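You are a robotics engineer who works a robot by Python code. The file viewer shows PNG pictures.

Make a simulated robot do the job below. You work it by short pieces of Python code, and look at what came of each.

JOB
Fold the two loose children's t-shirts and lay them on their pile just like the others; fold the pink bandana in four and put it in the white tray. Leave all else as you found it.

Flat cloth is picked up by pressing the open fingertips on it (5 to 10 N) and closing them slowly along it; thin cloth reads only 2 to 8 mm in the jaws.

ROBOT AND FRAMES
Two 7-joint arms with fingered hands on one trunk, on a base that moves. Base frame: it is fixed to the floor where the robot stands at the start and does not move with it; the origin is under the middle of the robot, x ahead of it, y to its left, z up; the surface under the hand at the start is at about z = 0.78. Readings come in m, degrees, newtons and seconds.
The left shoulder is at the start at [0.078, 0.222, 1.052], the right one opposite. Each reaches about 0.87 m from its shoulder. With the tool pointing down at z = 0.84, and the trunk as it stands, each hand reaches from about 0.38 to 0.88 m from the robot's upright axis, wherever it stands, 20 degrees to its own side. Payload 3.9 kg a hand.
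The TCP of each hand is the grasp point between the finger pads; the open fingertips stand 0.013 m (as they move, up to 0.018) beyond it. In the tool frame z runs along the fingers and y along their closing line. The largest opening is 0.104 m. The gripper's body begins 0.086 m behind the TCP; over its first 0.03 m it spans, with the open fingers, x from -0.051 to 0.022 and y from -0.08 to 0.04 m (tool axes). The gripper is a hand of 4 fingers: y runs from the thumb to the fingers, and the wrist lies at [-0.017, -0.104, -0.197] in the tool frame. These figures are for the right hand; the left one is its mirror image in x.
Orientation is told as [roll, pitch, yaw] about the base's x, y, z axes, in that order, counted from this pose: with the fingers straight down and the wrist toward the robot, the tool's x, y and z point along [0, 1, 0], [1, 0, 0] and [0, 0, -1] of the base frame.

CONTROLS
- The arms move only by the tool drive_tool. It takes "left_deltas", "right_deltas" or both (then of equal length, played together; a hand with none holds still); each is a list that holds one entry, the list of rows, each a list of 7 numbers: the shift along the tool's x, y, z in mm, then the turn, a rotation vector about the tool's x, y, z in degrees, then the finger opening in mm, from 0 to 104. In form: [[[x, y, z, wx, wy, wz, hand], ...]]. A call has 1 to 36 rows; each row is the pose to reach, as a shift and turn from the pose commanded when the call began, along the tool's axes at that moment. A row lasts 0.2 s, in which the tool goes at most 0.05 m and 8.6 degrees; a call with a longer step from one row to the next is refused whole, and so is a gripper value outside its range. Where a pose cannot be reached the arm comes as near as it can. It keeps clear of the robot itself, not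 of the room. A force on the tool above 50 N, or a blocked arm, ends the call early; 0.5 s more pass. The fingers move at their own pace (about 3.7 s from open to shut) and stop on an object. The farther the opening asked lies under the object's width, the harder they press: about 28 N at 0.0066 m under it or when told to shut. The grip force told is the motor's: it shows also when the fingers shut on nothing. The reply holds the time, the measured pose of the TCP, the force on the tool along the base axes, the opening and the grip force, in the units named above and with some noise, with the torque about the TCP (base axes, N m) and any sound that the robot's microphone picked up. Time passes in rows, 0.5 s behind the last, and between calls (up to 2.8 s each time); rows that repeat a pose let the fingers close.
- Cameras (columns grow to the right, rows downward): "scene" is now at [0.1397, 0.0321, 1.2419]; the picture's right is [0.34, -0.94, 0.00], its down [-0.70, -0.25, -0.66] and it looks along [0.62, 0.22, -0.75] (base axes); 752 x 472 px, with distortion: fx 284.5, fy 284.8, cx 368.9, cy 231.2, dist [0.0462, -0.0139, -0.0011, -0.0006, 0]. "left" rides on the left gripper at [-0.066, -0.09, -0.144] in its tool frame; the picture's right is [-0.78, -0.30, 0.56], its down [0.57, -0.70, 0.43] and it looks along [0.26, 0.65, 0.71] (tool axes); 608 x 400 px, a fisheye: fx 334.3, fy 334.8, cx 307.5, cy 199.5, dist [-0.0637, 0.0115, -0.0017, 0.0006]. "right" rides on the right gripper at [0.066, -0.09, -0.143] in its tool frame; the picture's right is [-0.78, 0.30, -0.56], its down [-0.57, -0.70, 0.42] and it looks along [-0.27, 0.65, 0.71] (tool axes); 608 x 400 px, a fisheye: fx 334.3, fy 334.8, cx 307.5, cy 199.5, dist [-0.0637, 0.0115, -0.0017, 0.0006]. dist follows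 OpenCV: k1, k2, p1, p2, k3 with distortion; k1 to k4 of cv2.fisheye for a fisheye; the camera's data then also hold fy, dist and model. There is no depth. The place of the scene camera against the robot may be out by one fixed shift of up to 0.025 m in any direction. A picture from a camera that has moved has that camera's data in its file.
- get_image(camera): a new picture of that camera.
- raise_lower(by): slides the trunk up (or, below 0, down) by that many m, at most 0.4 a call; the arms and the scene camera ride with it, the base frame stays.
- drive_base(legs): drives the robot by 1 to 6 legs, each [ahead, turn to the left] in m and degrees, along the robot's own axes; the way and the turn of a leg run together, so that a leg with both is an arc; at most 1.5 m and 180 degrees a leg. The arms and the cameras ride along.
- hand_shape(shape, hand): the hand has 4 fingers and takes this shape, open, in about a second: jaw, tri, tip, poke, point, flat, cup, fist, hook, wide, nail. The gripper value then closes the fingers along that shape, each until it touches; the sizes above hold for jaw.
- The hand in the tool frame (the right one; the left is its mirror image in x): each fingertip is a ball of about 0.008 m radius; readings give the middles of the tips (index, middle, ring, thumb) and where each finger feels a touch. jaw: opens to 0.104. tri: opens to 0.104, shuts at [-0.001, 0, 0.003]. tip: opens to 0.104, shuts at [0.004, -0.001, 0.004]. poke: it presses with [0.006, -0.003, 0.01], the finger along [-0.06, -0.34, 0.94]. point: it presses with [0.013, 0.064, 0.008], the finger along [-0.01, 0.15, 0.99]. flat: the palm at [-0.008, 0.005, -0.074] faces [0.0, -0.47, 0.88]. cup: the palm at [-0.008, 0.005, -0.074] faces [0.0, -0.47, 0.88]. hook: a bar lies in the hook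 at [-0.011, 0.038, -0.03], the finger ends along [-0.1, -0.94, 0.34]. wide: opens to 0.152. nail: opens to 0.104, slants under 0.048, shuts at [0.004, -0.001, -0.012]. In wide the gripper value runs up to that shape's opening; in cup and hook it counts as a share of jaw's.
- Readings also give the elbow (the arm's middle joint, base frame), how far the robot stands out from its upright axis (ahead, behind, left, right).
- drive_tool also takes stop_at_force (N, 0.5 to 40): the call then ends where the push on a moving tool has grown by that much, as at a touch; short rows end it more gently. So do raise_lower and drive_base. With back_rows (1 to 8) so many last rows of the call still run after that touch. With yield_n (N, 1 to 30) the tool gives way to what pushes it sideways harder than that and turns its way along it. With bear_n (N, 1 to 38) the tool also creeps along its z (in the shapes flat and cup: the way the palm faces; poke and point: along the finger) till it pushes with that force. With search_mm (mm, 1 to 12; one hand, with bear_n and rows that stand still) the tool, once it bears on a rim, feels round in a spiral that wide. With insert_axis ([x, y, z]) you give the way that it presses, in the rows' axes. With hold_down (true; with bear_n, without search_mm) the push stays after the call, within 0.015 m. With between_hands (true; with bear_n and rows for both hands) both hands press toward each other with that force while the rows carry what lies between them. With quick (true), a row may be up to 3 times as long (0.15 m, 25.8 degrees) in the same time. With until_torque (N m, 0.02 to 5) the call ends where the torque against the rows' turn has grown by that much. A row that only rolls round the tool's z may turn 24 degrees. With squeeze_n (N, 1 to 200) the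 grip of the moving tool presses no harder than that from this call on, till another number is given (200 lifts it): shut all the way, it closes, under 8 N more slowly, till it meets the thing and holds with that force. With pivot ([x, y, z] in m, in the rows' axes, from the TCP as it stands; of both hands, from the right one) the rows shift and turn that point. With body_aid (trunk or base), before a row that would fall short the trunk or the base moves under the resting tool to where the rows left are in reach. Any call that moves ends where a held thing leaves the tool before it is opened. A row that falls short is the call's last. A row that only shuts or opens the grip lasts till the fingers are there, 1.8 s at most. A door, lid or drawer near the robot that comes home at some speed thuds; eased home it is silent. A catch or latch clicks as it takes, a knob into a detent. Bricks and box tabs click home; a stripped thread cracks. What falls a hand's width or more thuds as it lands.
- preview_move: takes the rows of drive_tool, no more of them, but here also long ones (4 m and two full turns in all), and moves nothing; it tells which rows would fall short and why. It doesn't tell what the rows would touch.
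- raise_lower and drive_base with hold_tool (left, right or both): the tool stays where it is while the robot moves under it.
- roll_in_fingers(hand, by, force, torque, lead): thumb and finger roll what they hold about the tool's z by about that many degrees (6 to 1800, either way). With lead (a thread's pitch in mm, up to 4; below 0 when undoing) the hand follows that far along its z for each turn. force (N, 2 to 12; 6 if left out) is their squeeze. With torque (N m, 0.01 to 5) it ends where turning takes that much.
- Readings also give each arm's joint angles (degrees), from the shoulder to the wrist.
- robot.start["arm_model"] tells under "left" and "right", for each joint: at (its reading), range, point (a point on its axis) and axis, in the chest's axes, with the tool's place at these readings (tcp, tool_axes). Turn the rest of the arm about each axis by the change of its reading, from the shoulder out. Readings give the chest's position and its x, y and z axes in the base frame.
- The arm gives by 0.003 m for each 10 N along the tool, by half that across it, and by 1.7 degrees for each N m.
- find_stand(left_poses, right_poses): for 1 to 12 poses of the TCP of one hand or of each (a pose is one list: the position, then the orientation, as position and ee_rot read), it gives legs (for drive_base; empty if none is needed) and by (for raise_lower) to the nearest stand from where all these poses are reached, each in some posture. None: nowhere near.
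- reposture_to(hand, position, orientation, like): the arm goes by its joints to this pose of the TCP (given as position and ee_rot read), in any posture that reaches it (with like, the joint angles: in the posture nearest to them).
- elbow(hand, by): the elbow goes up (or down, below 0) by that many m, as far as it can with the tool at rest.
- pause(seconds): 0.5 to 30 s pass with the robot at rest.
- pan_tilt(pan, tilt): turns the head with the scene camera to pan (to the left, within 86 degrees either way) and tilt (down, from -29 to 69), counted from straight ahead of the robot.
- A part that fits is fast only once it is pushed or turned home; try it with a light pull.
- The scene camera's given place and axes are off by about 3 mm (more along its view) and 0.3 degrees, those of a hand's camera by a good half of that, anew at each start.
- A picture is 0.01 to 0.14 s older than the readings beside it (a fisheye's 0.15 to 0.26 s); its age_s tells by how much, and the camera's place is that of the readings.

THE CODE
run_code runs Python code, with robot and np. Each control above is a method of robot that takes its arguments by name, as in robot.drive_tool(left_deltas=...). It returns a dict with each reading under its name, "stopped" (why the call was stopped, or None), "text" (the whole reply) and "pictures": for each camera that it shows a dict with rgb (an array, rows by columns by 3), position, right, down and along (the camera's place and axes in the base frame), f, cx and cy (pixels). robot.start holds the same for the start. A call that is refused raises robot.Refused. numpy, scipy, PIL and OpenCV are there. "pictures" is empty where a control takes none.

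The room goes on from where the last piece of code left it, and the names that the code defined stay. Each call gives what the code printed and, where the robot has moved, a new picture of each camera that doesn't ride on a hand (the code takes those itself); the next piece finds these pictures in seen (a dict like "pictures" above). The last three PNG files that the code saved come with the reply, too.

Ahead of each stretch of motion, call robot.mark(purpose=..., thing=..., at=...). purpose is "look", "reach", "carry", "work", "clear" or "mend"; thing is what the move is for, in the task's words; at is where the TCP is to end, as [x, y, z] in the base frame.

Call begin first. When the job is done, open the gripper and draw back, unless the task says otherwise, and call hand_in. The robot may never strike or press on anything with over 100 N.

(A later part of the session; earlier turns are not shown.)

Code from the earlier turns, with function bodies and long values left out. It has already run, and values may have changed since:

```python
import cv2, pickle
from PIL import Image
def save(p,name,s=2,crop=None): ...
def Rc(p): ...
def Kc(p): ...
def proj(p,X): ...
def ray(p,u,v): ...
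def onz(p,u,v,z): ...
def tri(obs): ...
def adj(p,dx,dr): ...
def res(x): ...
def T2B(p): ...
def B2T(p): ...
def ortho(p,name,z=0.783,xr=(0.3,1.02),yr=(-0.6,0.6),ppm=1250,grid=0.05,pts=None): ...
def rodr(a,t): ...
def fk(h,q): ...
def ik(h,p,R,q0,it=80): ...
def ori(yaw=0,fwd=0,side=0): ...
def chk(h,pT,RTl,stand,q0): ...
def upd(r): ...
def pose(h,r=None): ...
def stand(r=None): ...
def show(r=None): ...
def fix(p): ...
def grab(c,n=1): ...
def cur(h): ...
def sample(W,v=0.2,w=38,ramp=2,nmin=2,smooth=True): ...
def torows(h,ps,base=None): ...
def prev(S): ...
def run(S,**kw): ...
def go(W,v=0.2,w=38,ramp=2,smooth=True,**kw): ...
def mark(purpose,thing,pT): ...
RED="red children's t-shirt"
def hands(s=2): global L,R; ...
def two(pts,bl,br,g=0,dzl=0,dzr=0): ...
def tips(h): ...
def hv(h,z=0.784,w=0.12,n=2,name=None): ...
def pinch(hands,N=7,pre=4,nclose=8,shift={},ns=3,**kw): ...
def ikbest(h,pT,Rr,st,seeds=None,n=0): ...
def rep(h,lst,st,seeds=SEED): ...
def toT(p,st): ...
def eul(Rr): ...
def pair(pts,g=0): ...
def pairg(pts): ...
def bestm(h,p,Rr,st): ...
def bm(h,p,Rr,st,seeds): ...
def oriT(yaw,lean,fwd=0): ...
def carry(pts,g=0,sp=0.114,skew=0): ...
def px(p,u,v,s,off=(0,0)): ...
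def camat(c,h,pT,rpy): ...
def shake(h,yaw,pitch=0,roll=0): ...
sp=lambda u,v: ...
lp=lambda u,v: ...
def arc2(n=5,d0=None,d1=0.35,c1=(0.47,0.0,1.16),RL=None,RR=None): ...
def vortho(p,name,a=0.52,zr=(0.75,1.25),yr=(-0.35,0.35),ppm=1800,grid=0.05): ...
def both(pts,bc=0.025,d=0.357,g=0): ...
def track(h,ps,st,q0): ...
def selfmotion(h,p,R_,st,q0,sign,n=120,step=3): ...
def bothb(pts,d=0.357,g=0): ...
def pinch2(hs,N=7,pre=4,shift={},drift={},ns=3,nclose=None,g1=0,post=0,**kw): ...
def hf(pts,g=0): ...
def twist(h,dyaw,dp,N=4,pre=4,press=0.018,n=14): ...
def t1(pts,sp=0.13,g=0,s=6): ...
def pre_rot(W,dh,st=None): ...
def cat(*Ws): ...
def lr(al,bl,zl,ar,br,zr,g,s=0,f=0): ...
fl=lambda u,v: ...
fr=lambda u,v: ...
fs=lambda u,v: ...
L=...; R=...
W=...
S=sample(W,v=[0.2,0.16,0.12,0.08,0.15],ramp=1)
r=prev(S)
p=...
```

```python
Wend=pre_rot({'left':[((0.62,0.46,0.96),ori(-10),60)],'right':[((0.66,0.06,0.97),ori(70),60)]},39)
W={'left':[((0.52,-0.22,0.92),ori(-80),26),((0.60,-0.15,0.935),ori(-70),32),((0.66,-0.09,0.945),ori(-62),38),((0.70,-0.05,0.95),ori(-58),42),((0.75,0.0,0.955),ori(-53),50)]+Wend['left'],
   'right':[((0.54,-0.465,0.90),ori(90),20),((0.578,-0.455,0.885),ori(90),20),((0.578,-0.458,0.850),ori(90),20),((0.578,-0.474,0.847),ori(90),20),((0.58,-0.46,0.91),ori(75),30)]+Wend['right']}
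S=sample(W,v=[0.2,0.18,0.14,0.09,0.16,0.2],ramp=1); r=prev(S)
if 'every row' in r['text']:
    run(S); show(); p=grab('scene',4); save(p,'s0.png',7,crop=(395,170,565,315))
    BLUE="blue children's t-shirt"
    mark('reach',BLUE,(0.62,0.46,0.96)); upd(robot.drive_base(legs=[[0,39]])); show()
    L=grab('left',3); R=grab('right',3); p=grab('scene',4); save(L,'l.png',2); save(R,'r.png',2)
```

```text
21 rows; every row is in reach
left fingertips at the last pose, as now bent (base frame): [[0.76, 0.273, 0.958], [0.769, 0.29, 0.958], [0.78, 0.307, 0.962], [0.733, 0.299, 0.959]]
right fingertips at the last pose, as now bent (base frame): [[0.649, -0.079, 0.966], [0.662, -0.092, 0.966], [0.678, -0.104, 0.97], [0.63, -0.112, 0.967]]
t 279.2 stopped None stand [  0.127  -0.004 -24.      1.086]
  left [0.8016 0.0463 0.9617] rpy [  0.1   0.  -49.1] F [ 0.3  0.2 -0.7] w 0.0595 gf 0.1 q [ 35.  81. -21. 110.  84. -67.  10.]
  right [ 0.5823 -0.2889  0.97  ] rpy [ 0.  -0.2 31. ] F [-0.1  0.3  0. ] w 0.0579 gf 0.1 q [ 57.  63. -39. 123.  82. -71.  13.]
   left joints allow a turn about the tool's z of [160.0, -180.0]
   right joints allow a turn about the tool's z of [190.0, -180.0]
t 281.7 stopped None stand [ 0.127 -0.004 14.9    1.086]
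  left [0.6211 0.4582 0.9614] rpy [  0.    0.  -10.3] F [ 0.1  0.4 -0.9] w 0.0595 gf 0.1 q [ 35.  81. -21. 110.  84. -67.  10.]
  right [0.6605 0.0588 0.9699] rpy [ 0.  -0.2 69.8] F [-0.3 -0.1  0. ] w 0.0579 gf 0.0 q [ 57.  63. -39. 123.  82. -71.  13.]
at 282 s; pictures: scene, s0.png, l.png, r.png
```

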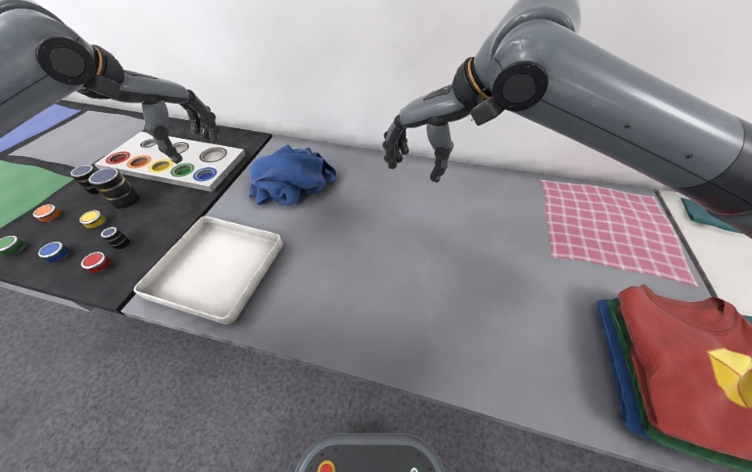

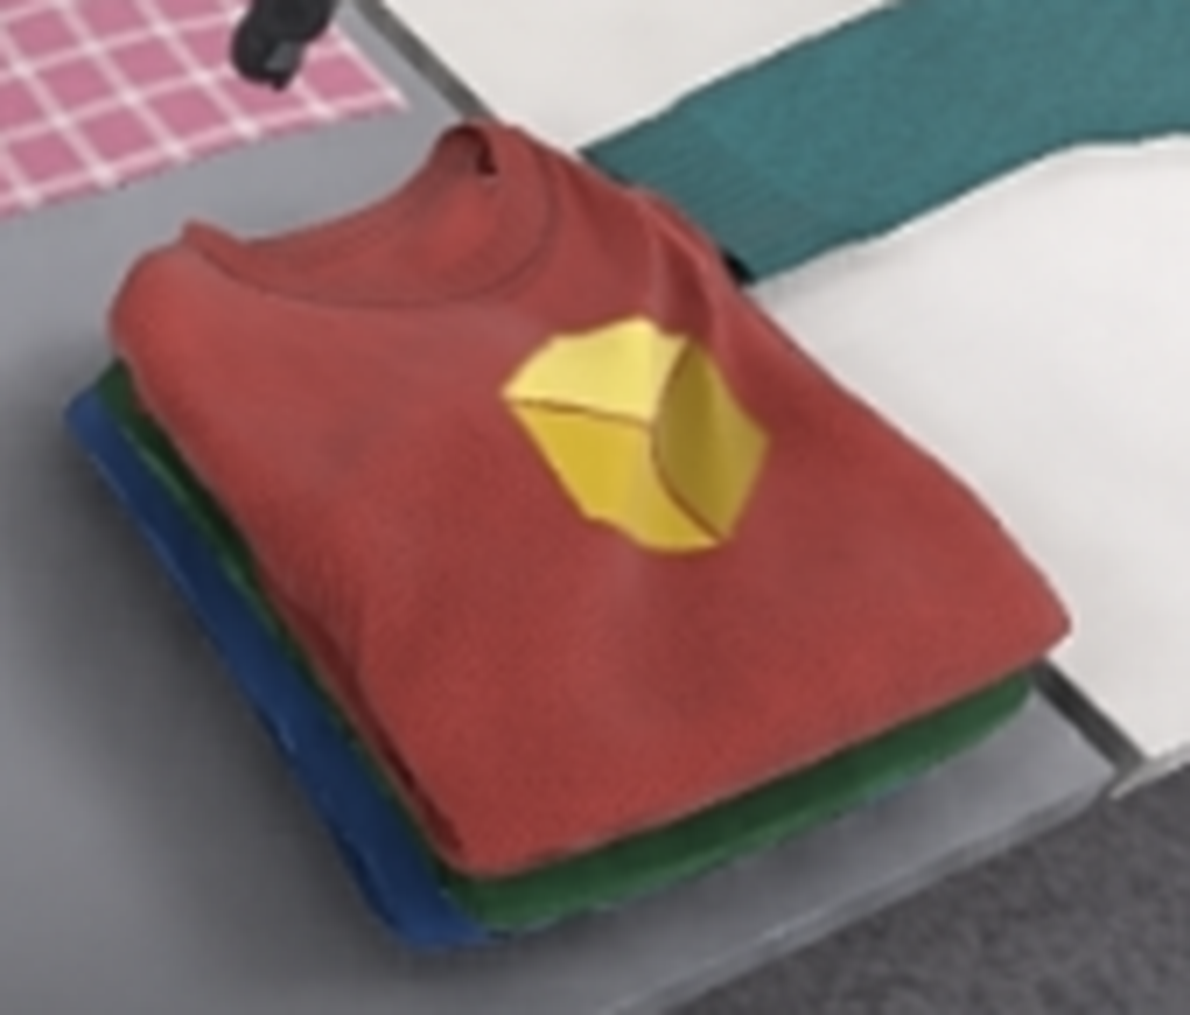

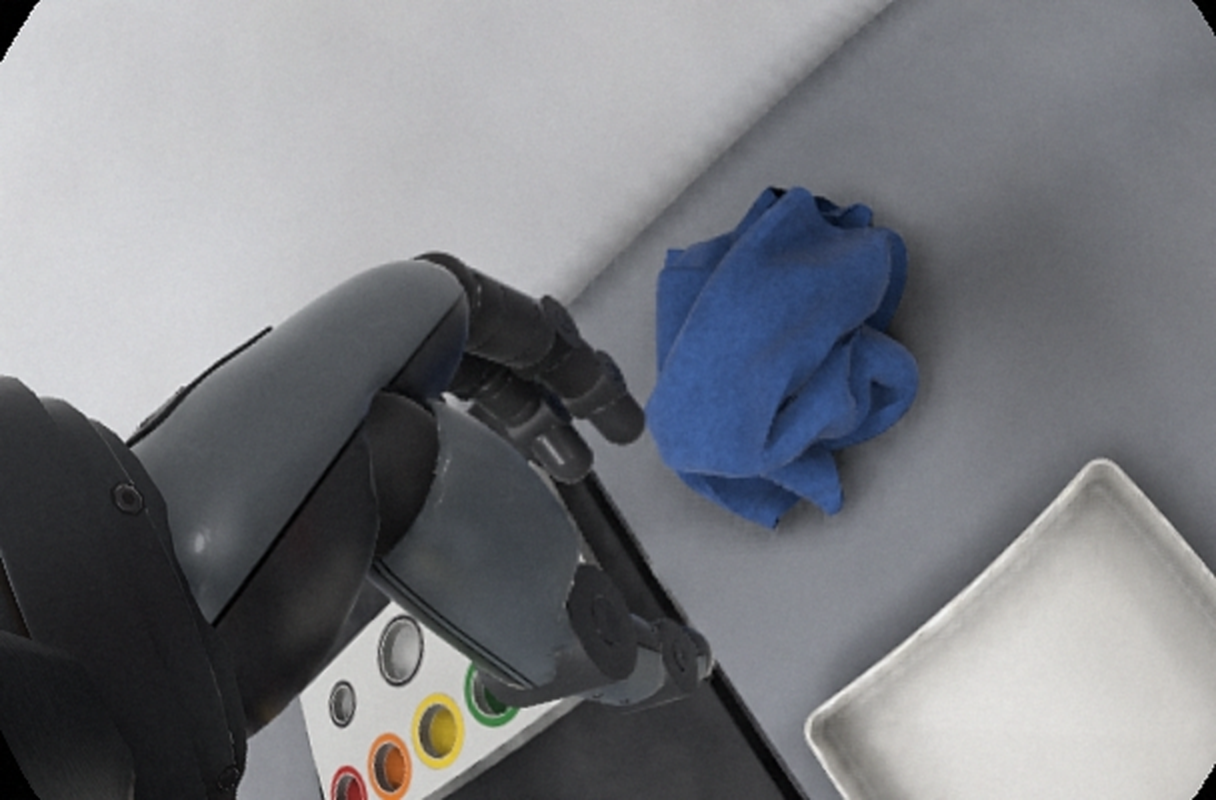

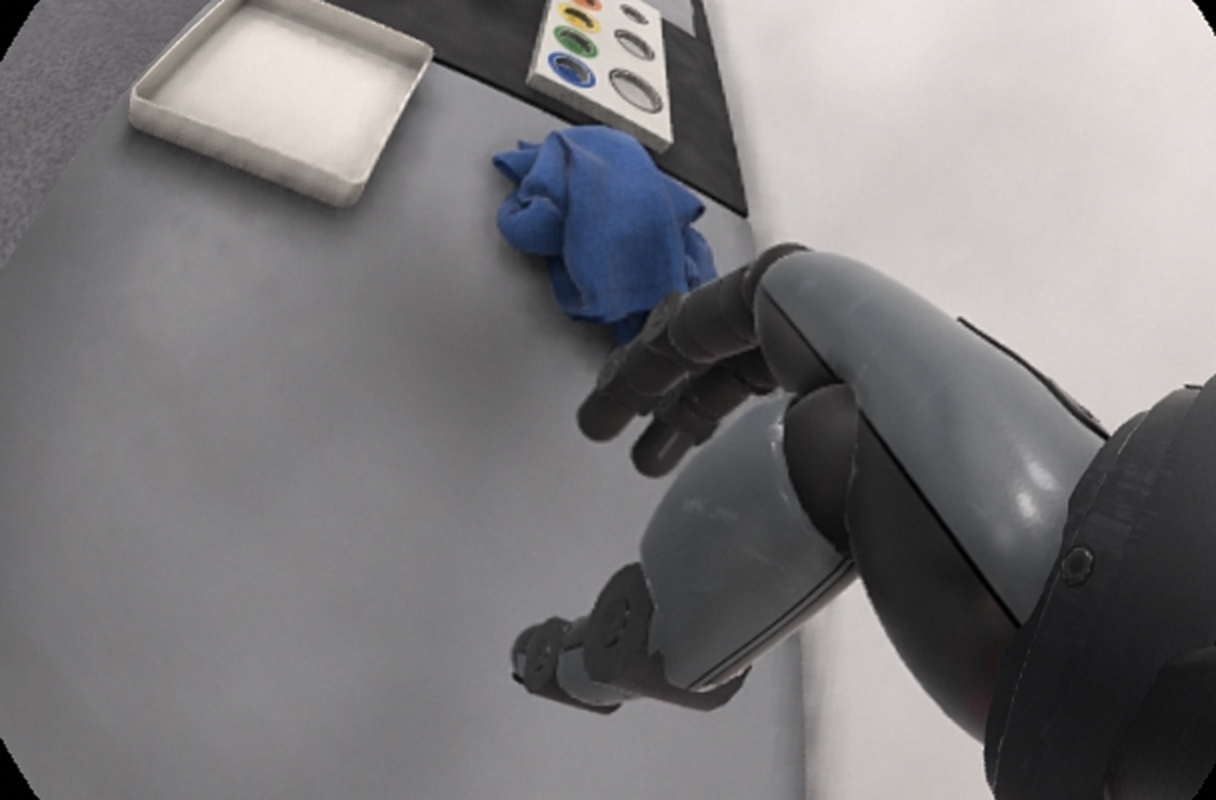

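```python
def enh(p,name,s,crop,lo=1,hi=99.5,ch=2):
    im=p['rgb'][crop[1]:crop[3],crop[0]:crop[2]].astype(np.float32)
    m=(im[...,2]>im[...,0]*1.35)&(im[...,2]>20)
    g=im[...,2]*0.6+im[...,1]*0.4
    a,b=np.percentile(g[m],[lo,hi]); o=np.clip((g-a)/(b-a),0,1)*255
    o=cv2.resize(o,None,fx=s,fy=s,interpolation=cv2.INTER_CUBIC); o=np.clip(o+0.8*(o-cv2.GaussianBlur(o,(0,0),s*2.0)),0,255)
    mm=cv2.resize(m.astype(np.float32),None,fx=s,fy=s)[...,None]
    out=mm*np.stack([o*0.85,o*0.92,o],-1)+(1-mm)*np.array([90,70,60])
    Image.fromarray(out.astype(np.uint8)).save(name)
def grabf(c,n=6):
    ps=[robot.get_image(camera=c)['pictures'][c] for _ in range(n)]
    p=dict(ps[-1]); p['rgb']=np.clip(np.mean([q['rgb'] for q in ps],0)+.5,0,255).astype(np.uint8); return fix(p)
L=grab('left',10); R=grab('right',10); p=grab('scene',10)
enh(L,'l.png',6,(310,80,475,275)); enh(R,'r.png',8,(235,50,375,185)); enh(p,'s.png',11,(240,135,345,215))
```

```text
at 282 s; pictures: l.png, r.png, s.png
```

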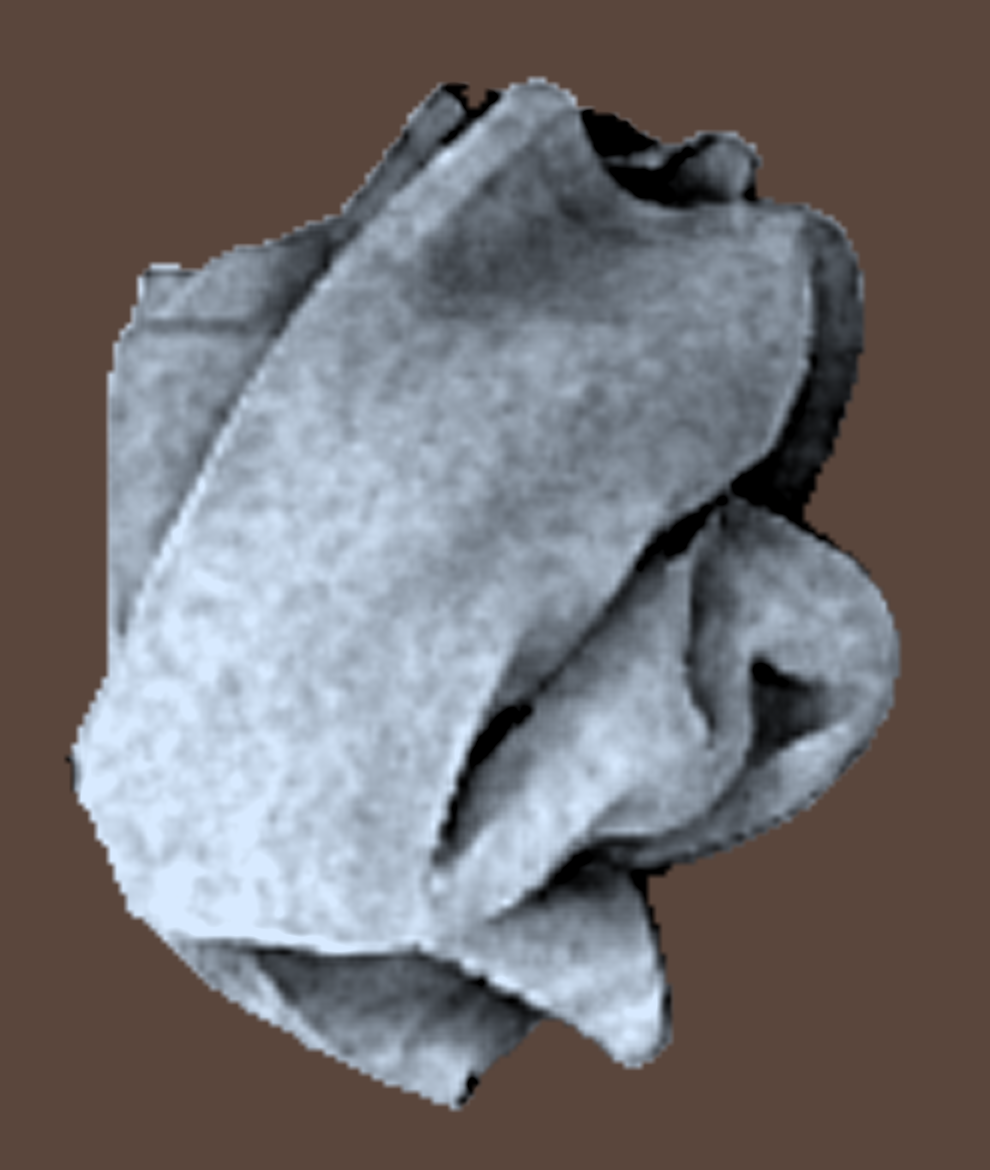

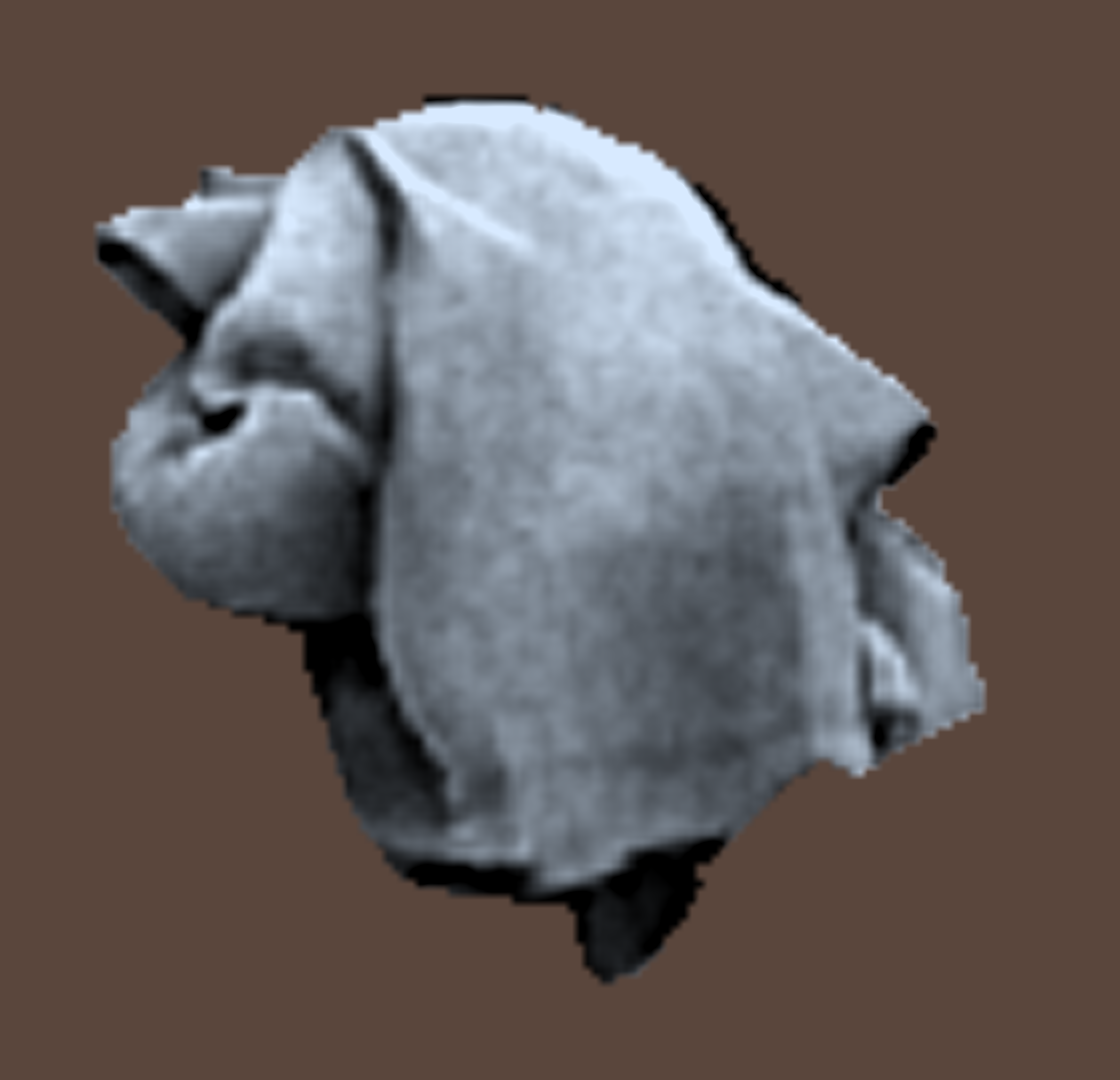

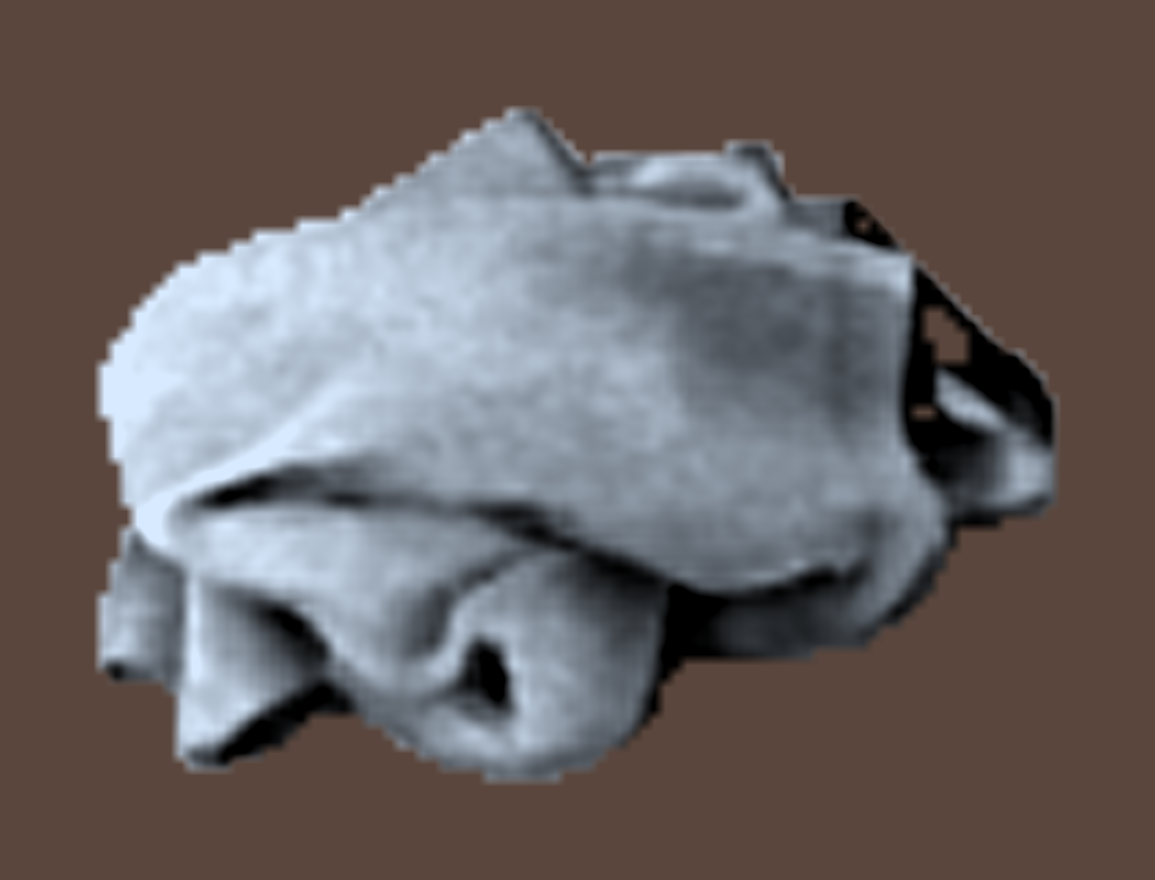

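```python
W={'left':[((0.775,0.43,0.905),ori(-22),56)],'right':[((0.77,0.18,0.90),ori(82),56)]}
S=sample(W,v=0.16,ramp=2); r=prev(S)
if 'every row' in r['text']:
    mark('reach',BLUE,(0.775,0.43,0.905)); run(S); show()
    L=grab('left',10); R=grab('right',10); save(L,'l.png',2); save(R,'r.png',2)
```

```text
7 rows; every row is in reach
left fingertips at the last pose, as now bent (base frame): [[0.643, 0.633, 0.902], [0.644, 0.654, 0.902], [0.647, 0.676, 0.905], [0.568, 0.649, 0.903]]
right fingertips at the last pose, as now bent (base frame): [[0.662, 0.441, 0.896], [0.683, 0.446, 0.896], [0.704, 0.449, 0.9], [0.685, 0.369, 0.897]]
t 283.7 stopped None stand [ 0.127 -0.004 15.     1.086]
  left [0.7756 0.4294 0.9055] rpy [ -0.2  -0.1 -22.1] F [-0.1 -0.1 -0.8] w 0.0566 gf 0.1 q [ 61.  50. -38.  70.  78. -68. -14.]
  right [0.7698 0.1802 0.901 ] rpy [ 0.1  0.2 82. ] F [-0.3 -0.2 -0.3] w 0.0566 gf 0.0 q [ 70.  33. -50.  77.  83. -68. -17.]
   left joints allow a turn about the tool's z of [30.0, -130.0]
   right joints allow a turn about the tool's z of [150.0, -40.0]
at 284 s; pictures: scene, l.png, r.png
```

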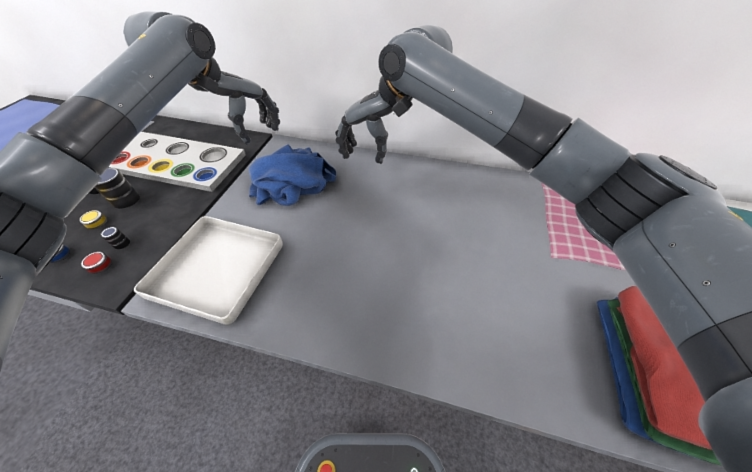

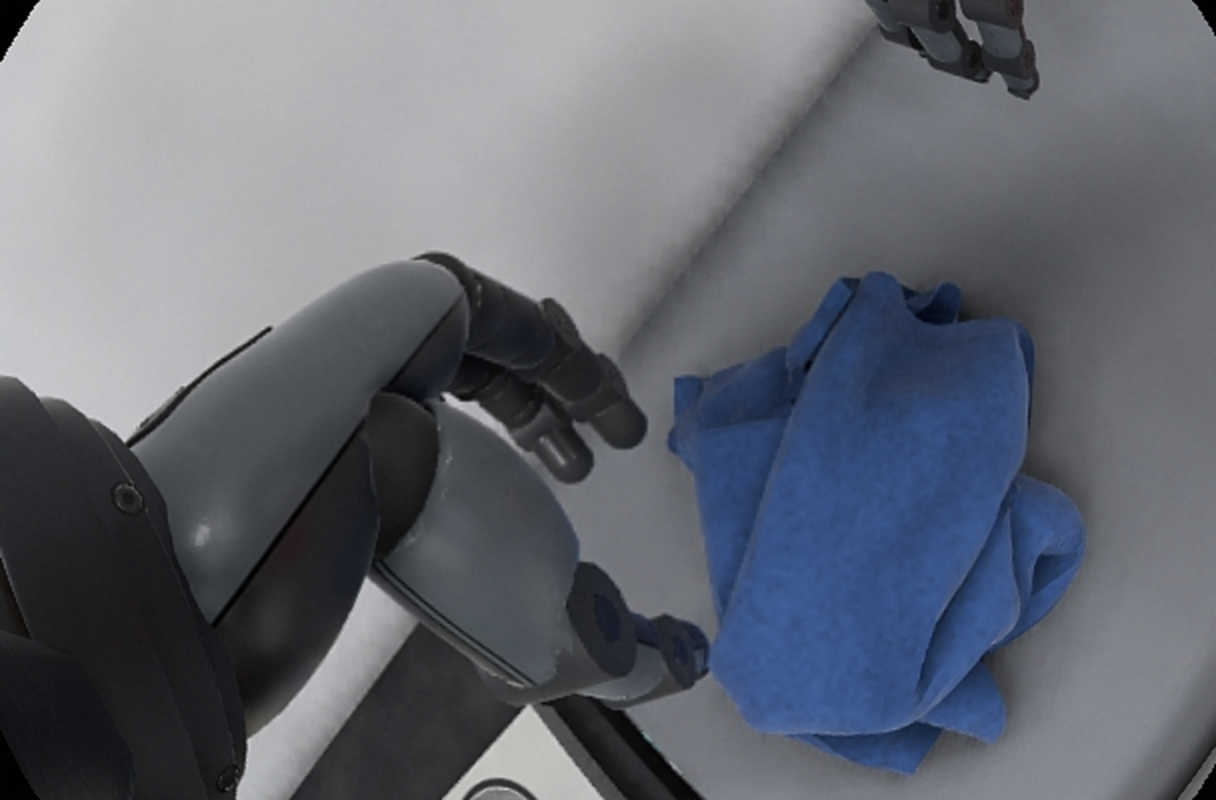

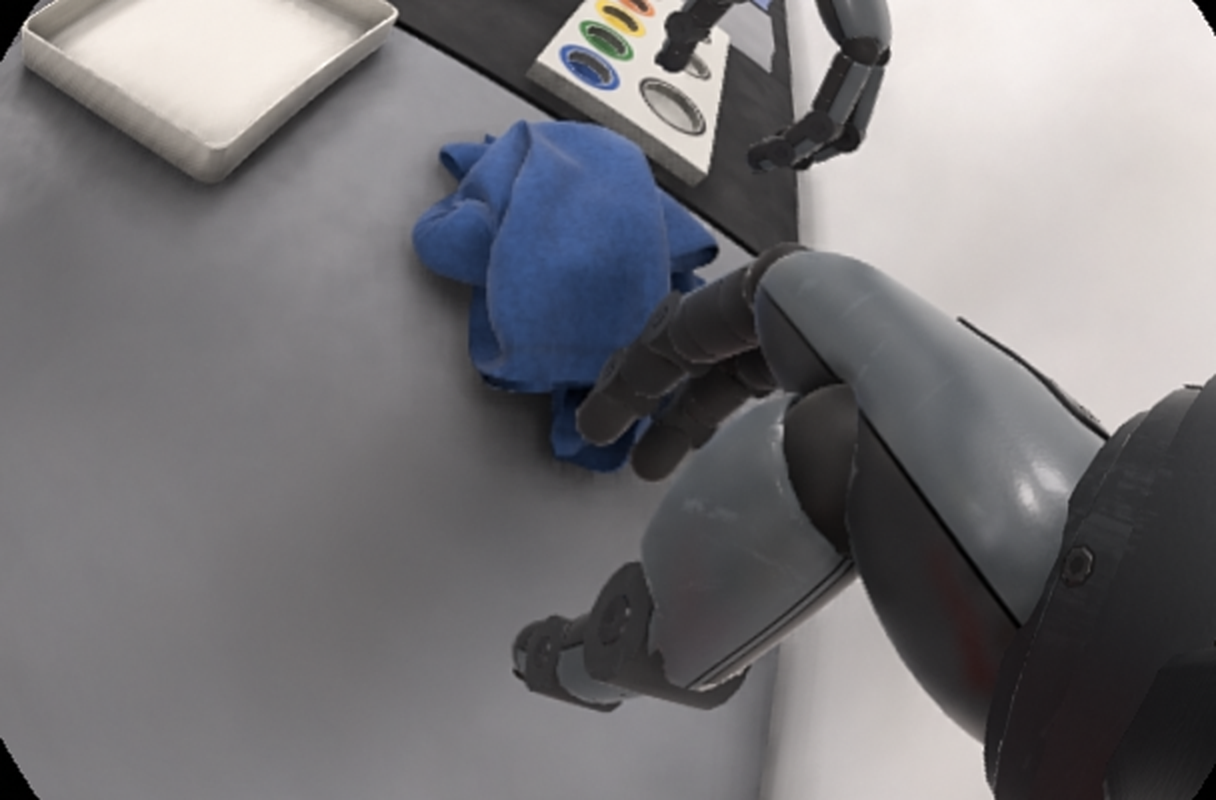

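```python
enh(L,'l.png',6,(325,125,550,300),lo=3); enh(R,'r.png',7,(195,50,370,245),lo=1)
ortho(L,'o.png',z=0.815,xr=(0.64,0.94),yr=(0.22,0.52),ppm=3400,grid=0.02);
```

```text
at 284 s; pictures: l.png, r.png, o.png
```

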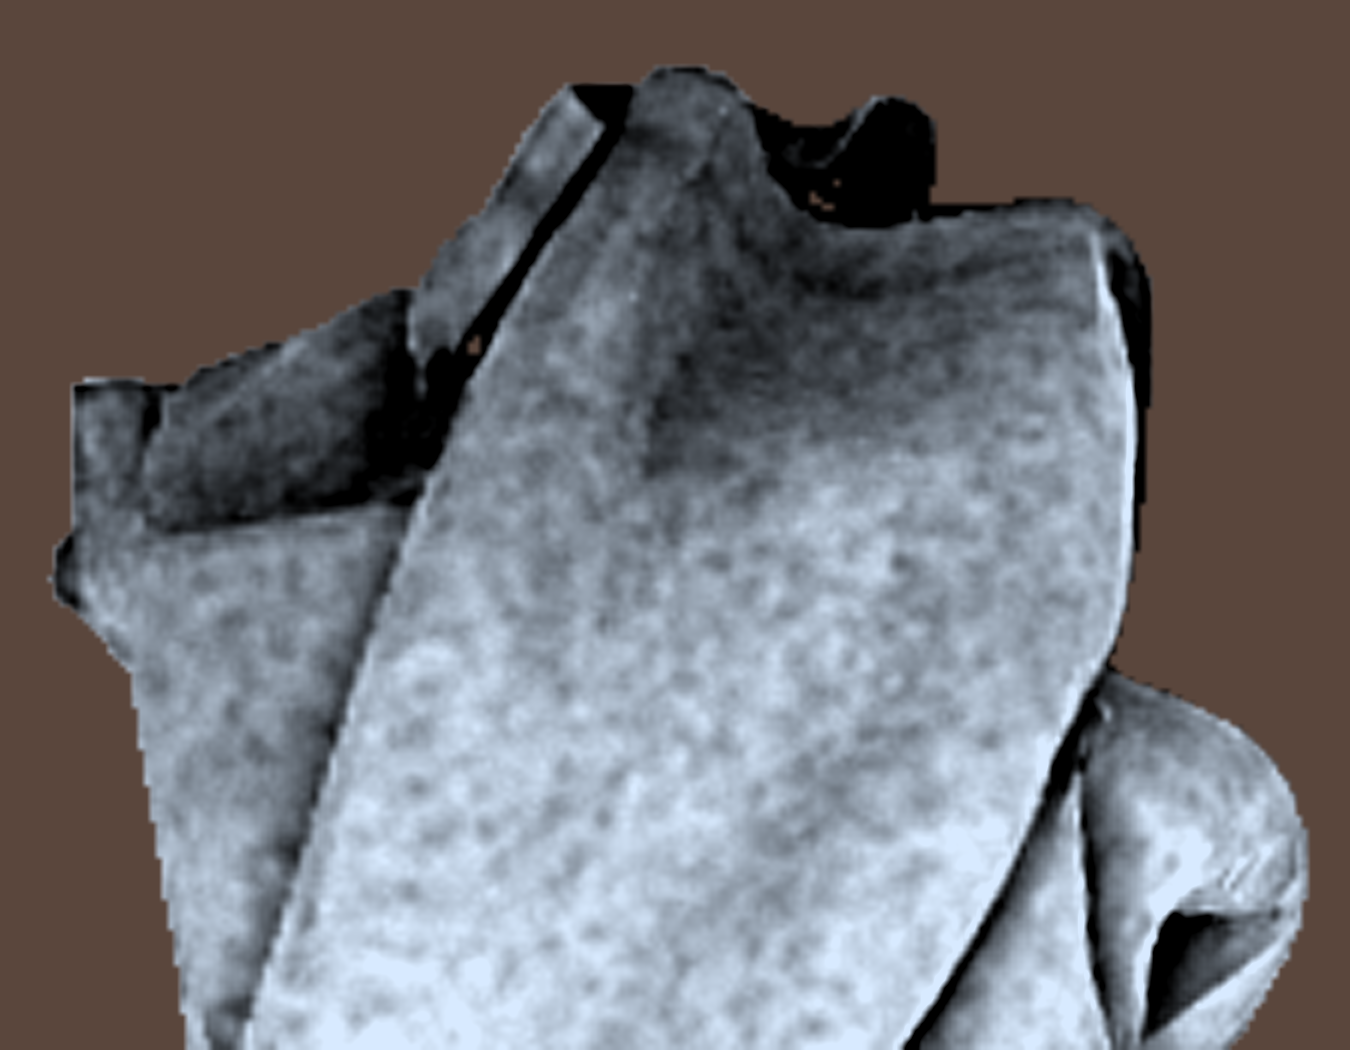

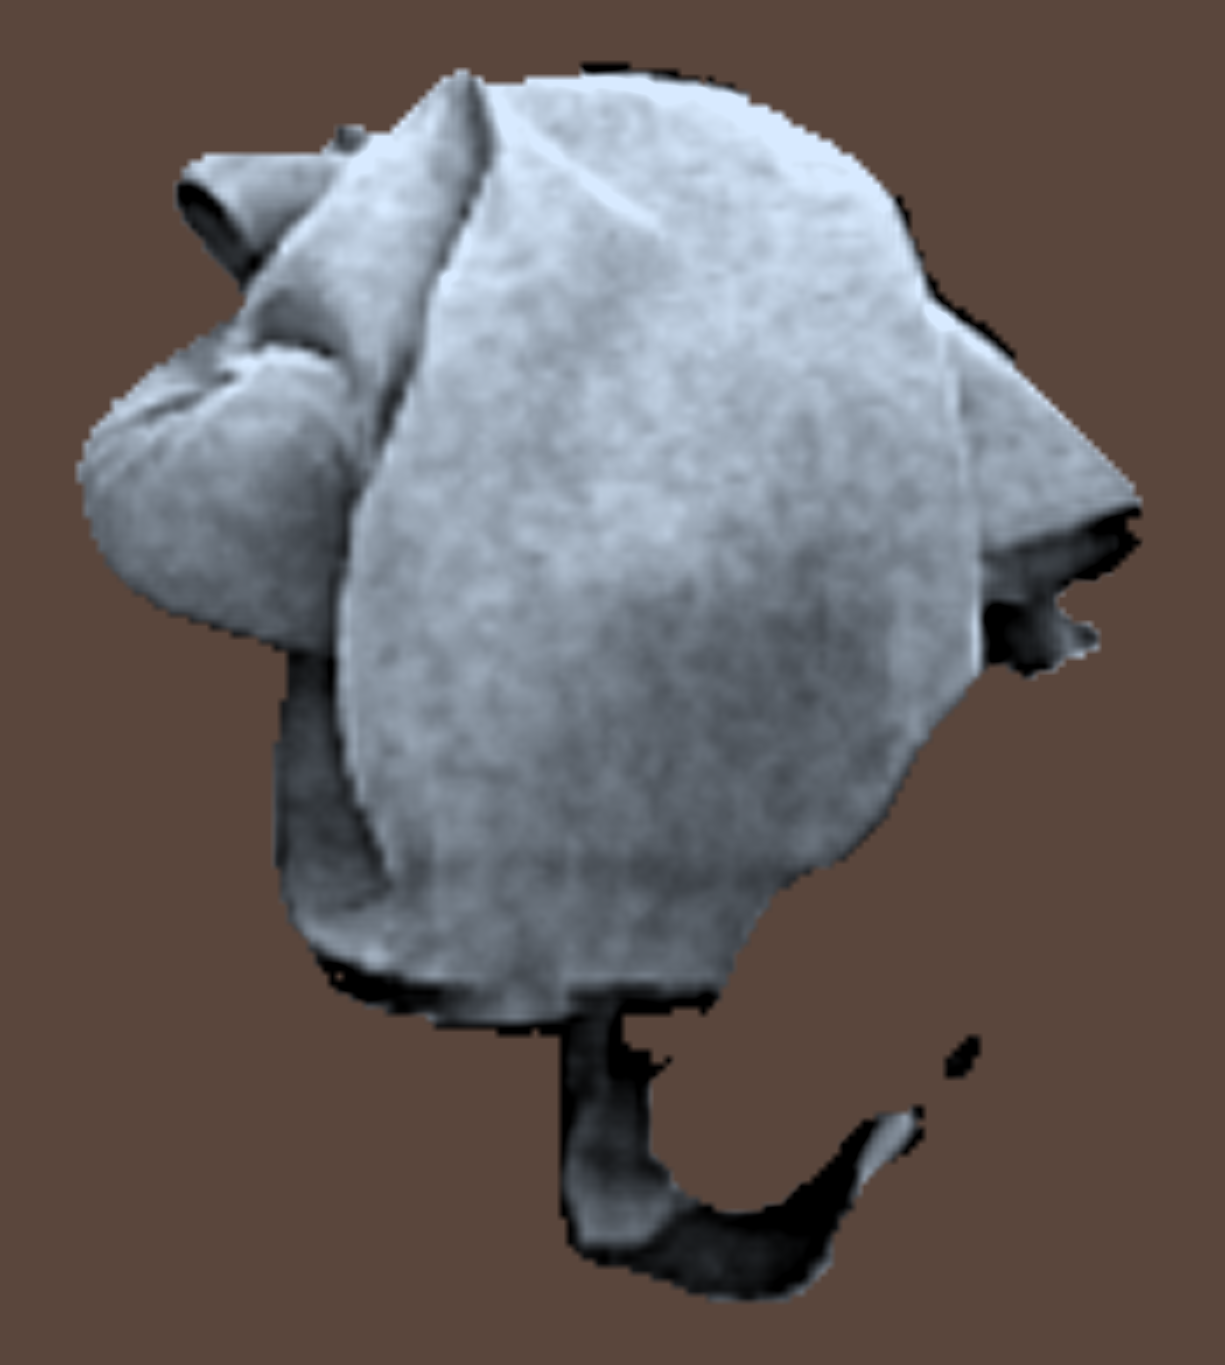

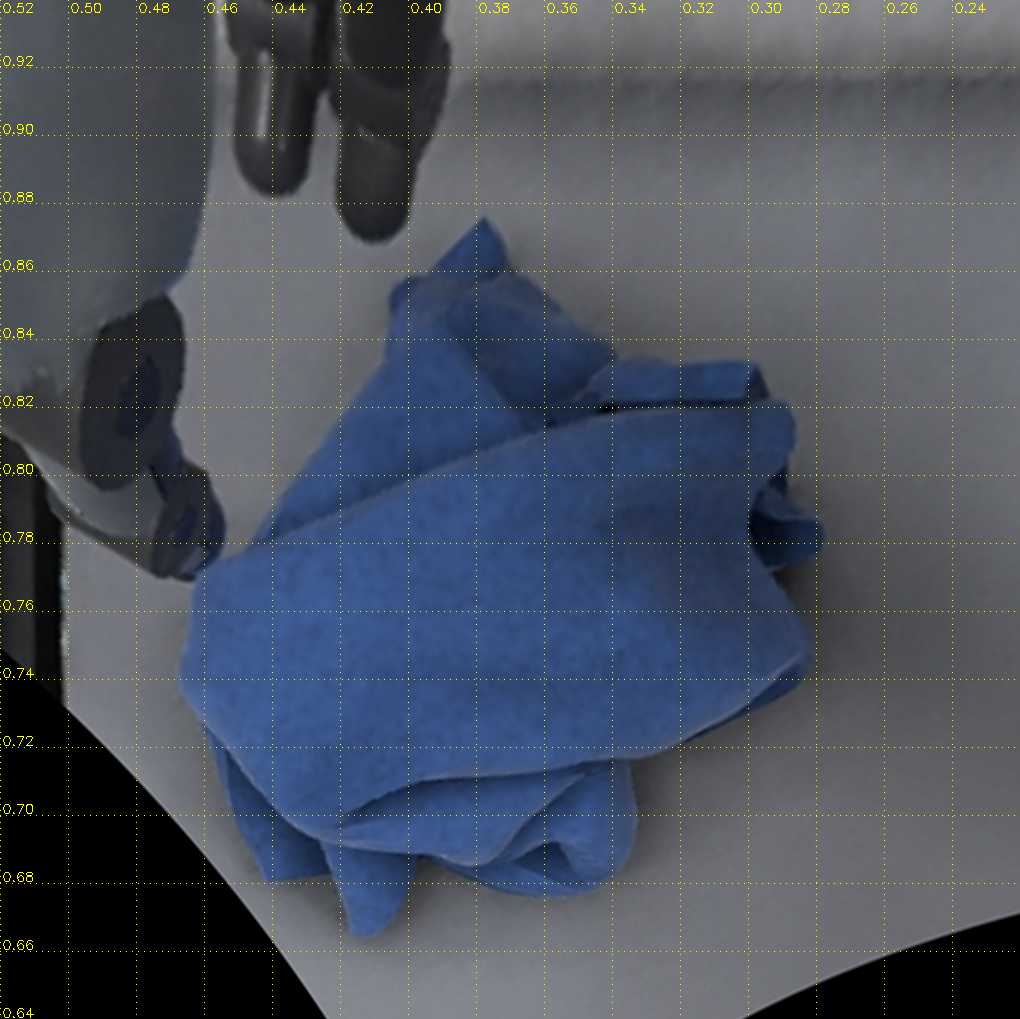

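```python
p=grab('scene',6); ims=[]
for z in [0.80,0.815,0.83]:
    ims.append(np.vstack([ortho(c,'t.png',z=z,xr=(0.68,0.85),yr=(0.25,0.42),ppm=2600,grid=0.02) for c in (L,R,p)]))
im=np.hstack(ims).astype(float); Image.fromarray(np.clip((im/255)**0.8*300,0,255).astype(np.uint8)).save('o.png')
```

```text
at 284 s; pictures: t.png, o.png
```

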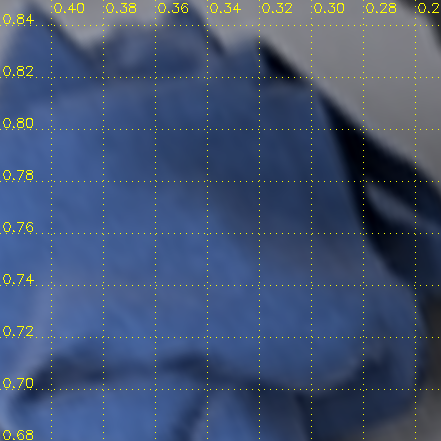

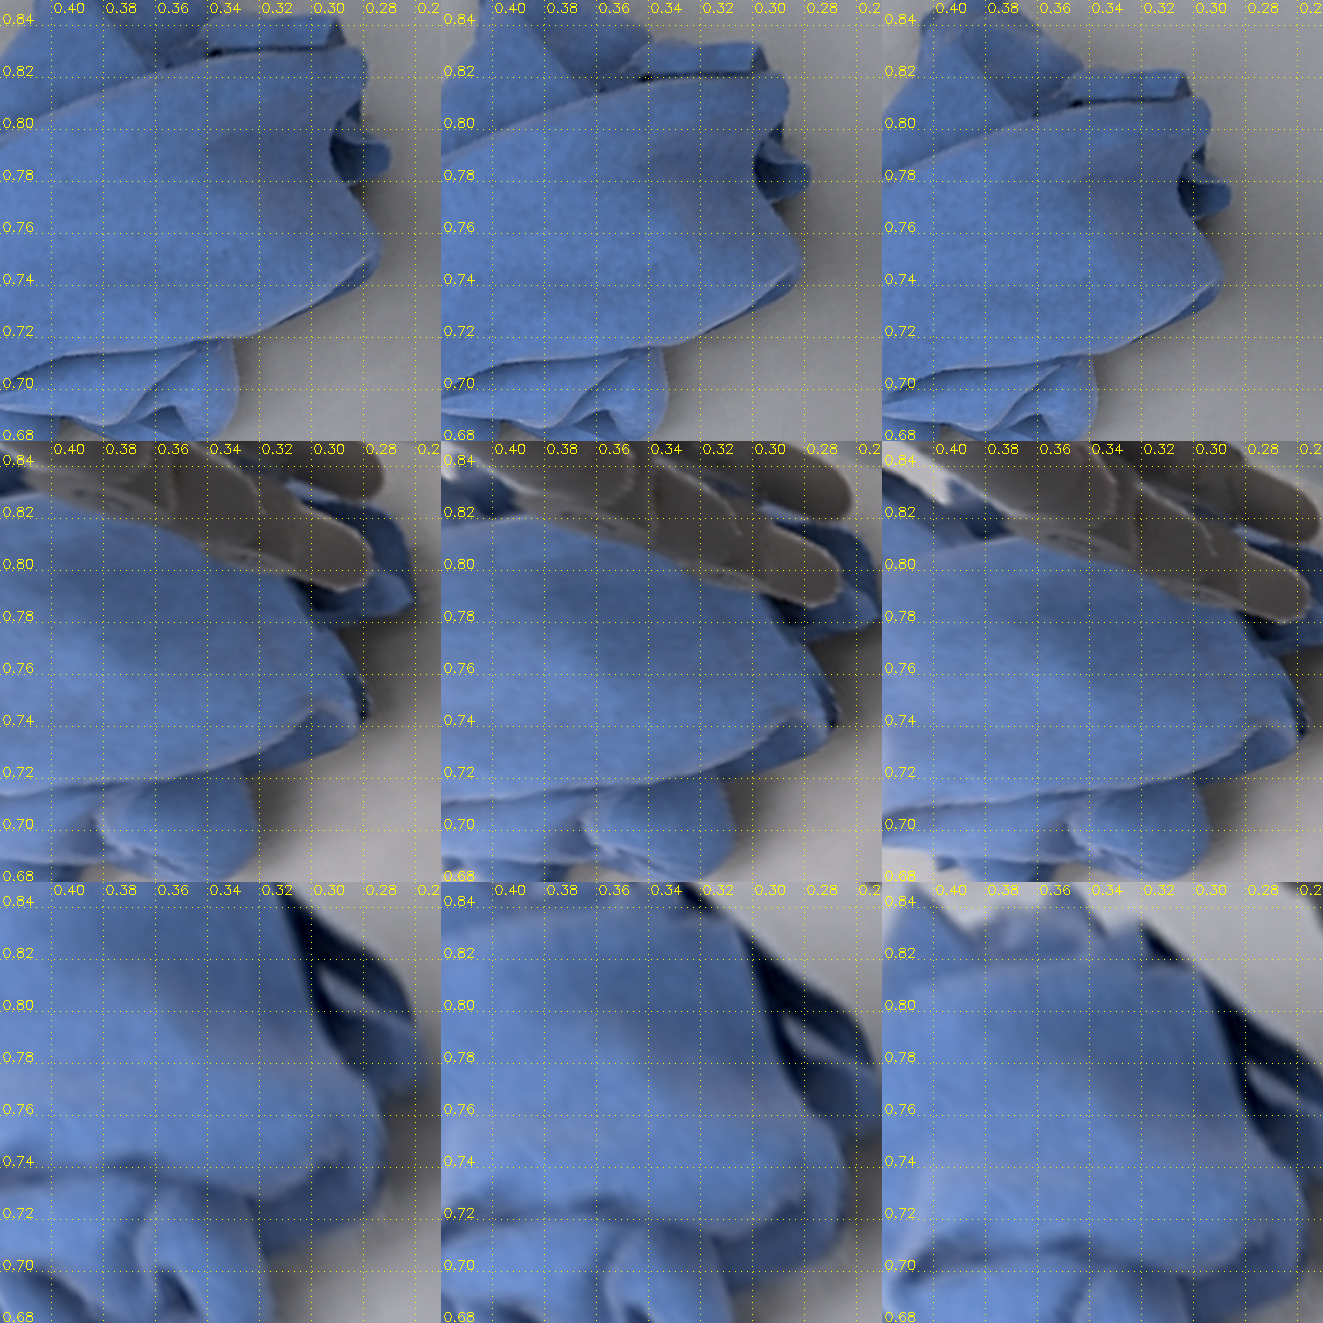

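```python
W={'left':[((0.75,0.35,0.895),ori(8),50),((0.740,0.303,0.865),ori(25),46),((0.740,0.303,0.818),ori(25,2,1),46)],
   'right':[((0.72,0.06,0.92),ori(70),56),((0.69,-0.02,0.935),ori(58),56),((0.67,-0.06,0.945),ori(50),56)]}
S=sample(W,v=0.14,ramp=1); r=prev(S)
if 'every row' in r['text']:
    mark('reach',BLUE,(0.745,0.305,0.795)); run(S)
    r=pinch2(['left'],N=6,shift={'left':(0,0,-0.022)},drift={'left':(0.008,0.004,0)},pre=5,post=1); show()
    L=grab('left',3); save(L,'l.png',2)
```

```text
11 rows; every row is in reach
left fingertips at the last pose, as now bent (base frame): [[0.644, 0.532, 0.815], [0.631, 0.548, 0.815], [0.615, 0.564, 0.818], [0.584, 0.49, 0.813]]
right fingertips at the last pose, as now bent (base frame): [[0.661, 0.184, 0.939], [0.68, 0.176, 0.939], [0.701, 0.169, 0.943], [0.643, 0.113, 0.94]]
t 289.6 stopped None stand [ 0.127 -0.004 15.     1.085]
  left [0.7482 0.3074 0.7995] rpy [ 0.6 -2.7 24.9] F [1.4 0.9 7.1] w 0.0 gf 0.1 q [ 48.  42. -54.  94.  26. -75.  68.]
  right [ 0.6693 -0.0606  0.9435] rpy [ 0.2 -0.2 50.2] F [-0.1 -0.1 -0.1] w 0.0566 gf 0.0 q [ 37.  87. -28. 134.  81. -60.  24.]
   left joints allow a turn about the tool's z of [120.0, -100.0]
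at 290 s; pictures: scene, l.png
```

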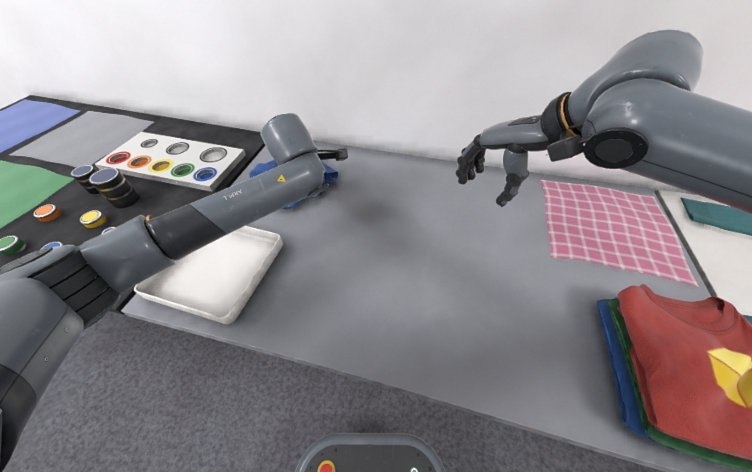

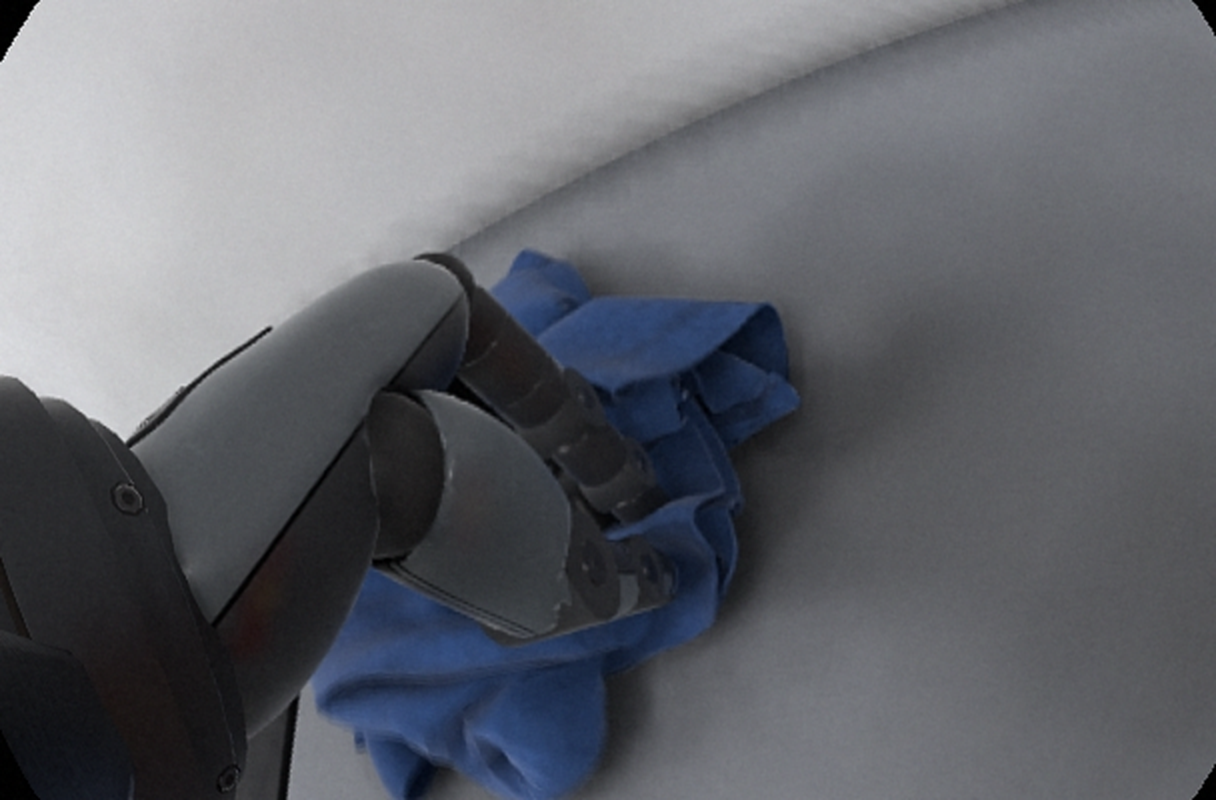

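```python
W={'left':[((0.748,0.307,0.83),ori(25,2,1),0),((0.745,0.31,0.93),ori(18,8,0),0)]}
S=sample(W,v=0.12,ramp=2); mark('work',BLUE,(0.62,0.15,1.33)); run(S); show()
L=grab('left',3); save(L,'l.png',2); R=grab('right',3); save(R,'r.png',2)
```

```text
t 292.0 stopped None stand [ 0.128 -0.004 15.     1.085]
  left [0.7453 0.3116 0.9257] rpy [-3.1 -7.2 18.6] F [ 0.3  0.  -0.9] w 0.0 gf 28.1 q [ 52.  49. -44. 104.  36. -78.  60.]
  right [ 0.6701 -0.0607  0.9431] rpy [ 0.2 -0.1 50.2] F [-0.3 -0.2 -0.1] w 0.0566 gf 0.0 q [ 37.  87. -28. 134.  81. -60.  24.]
   left joints allow a turn about the tool's z of [130.0, -130.0]
at 293 s; pictures: scene, l.png, r.png
```

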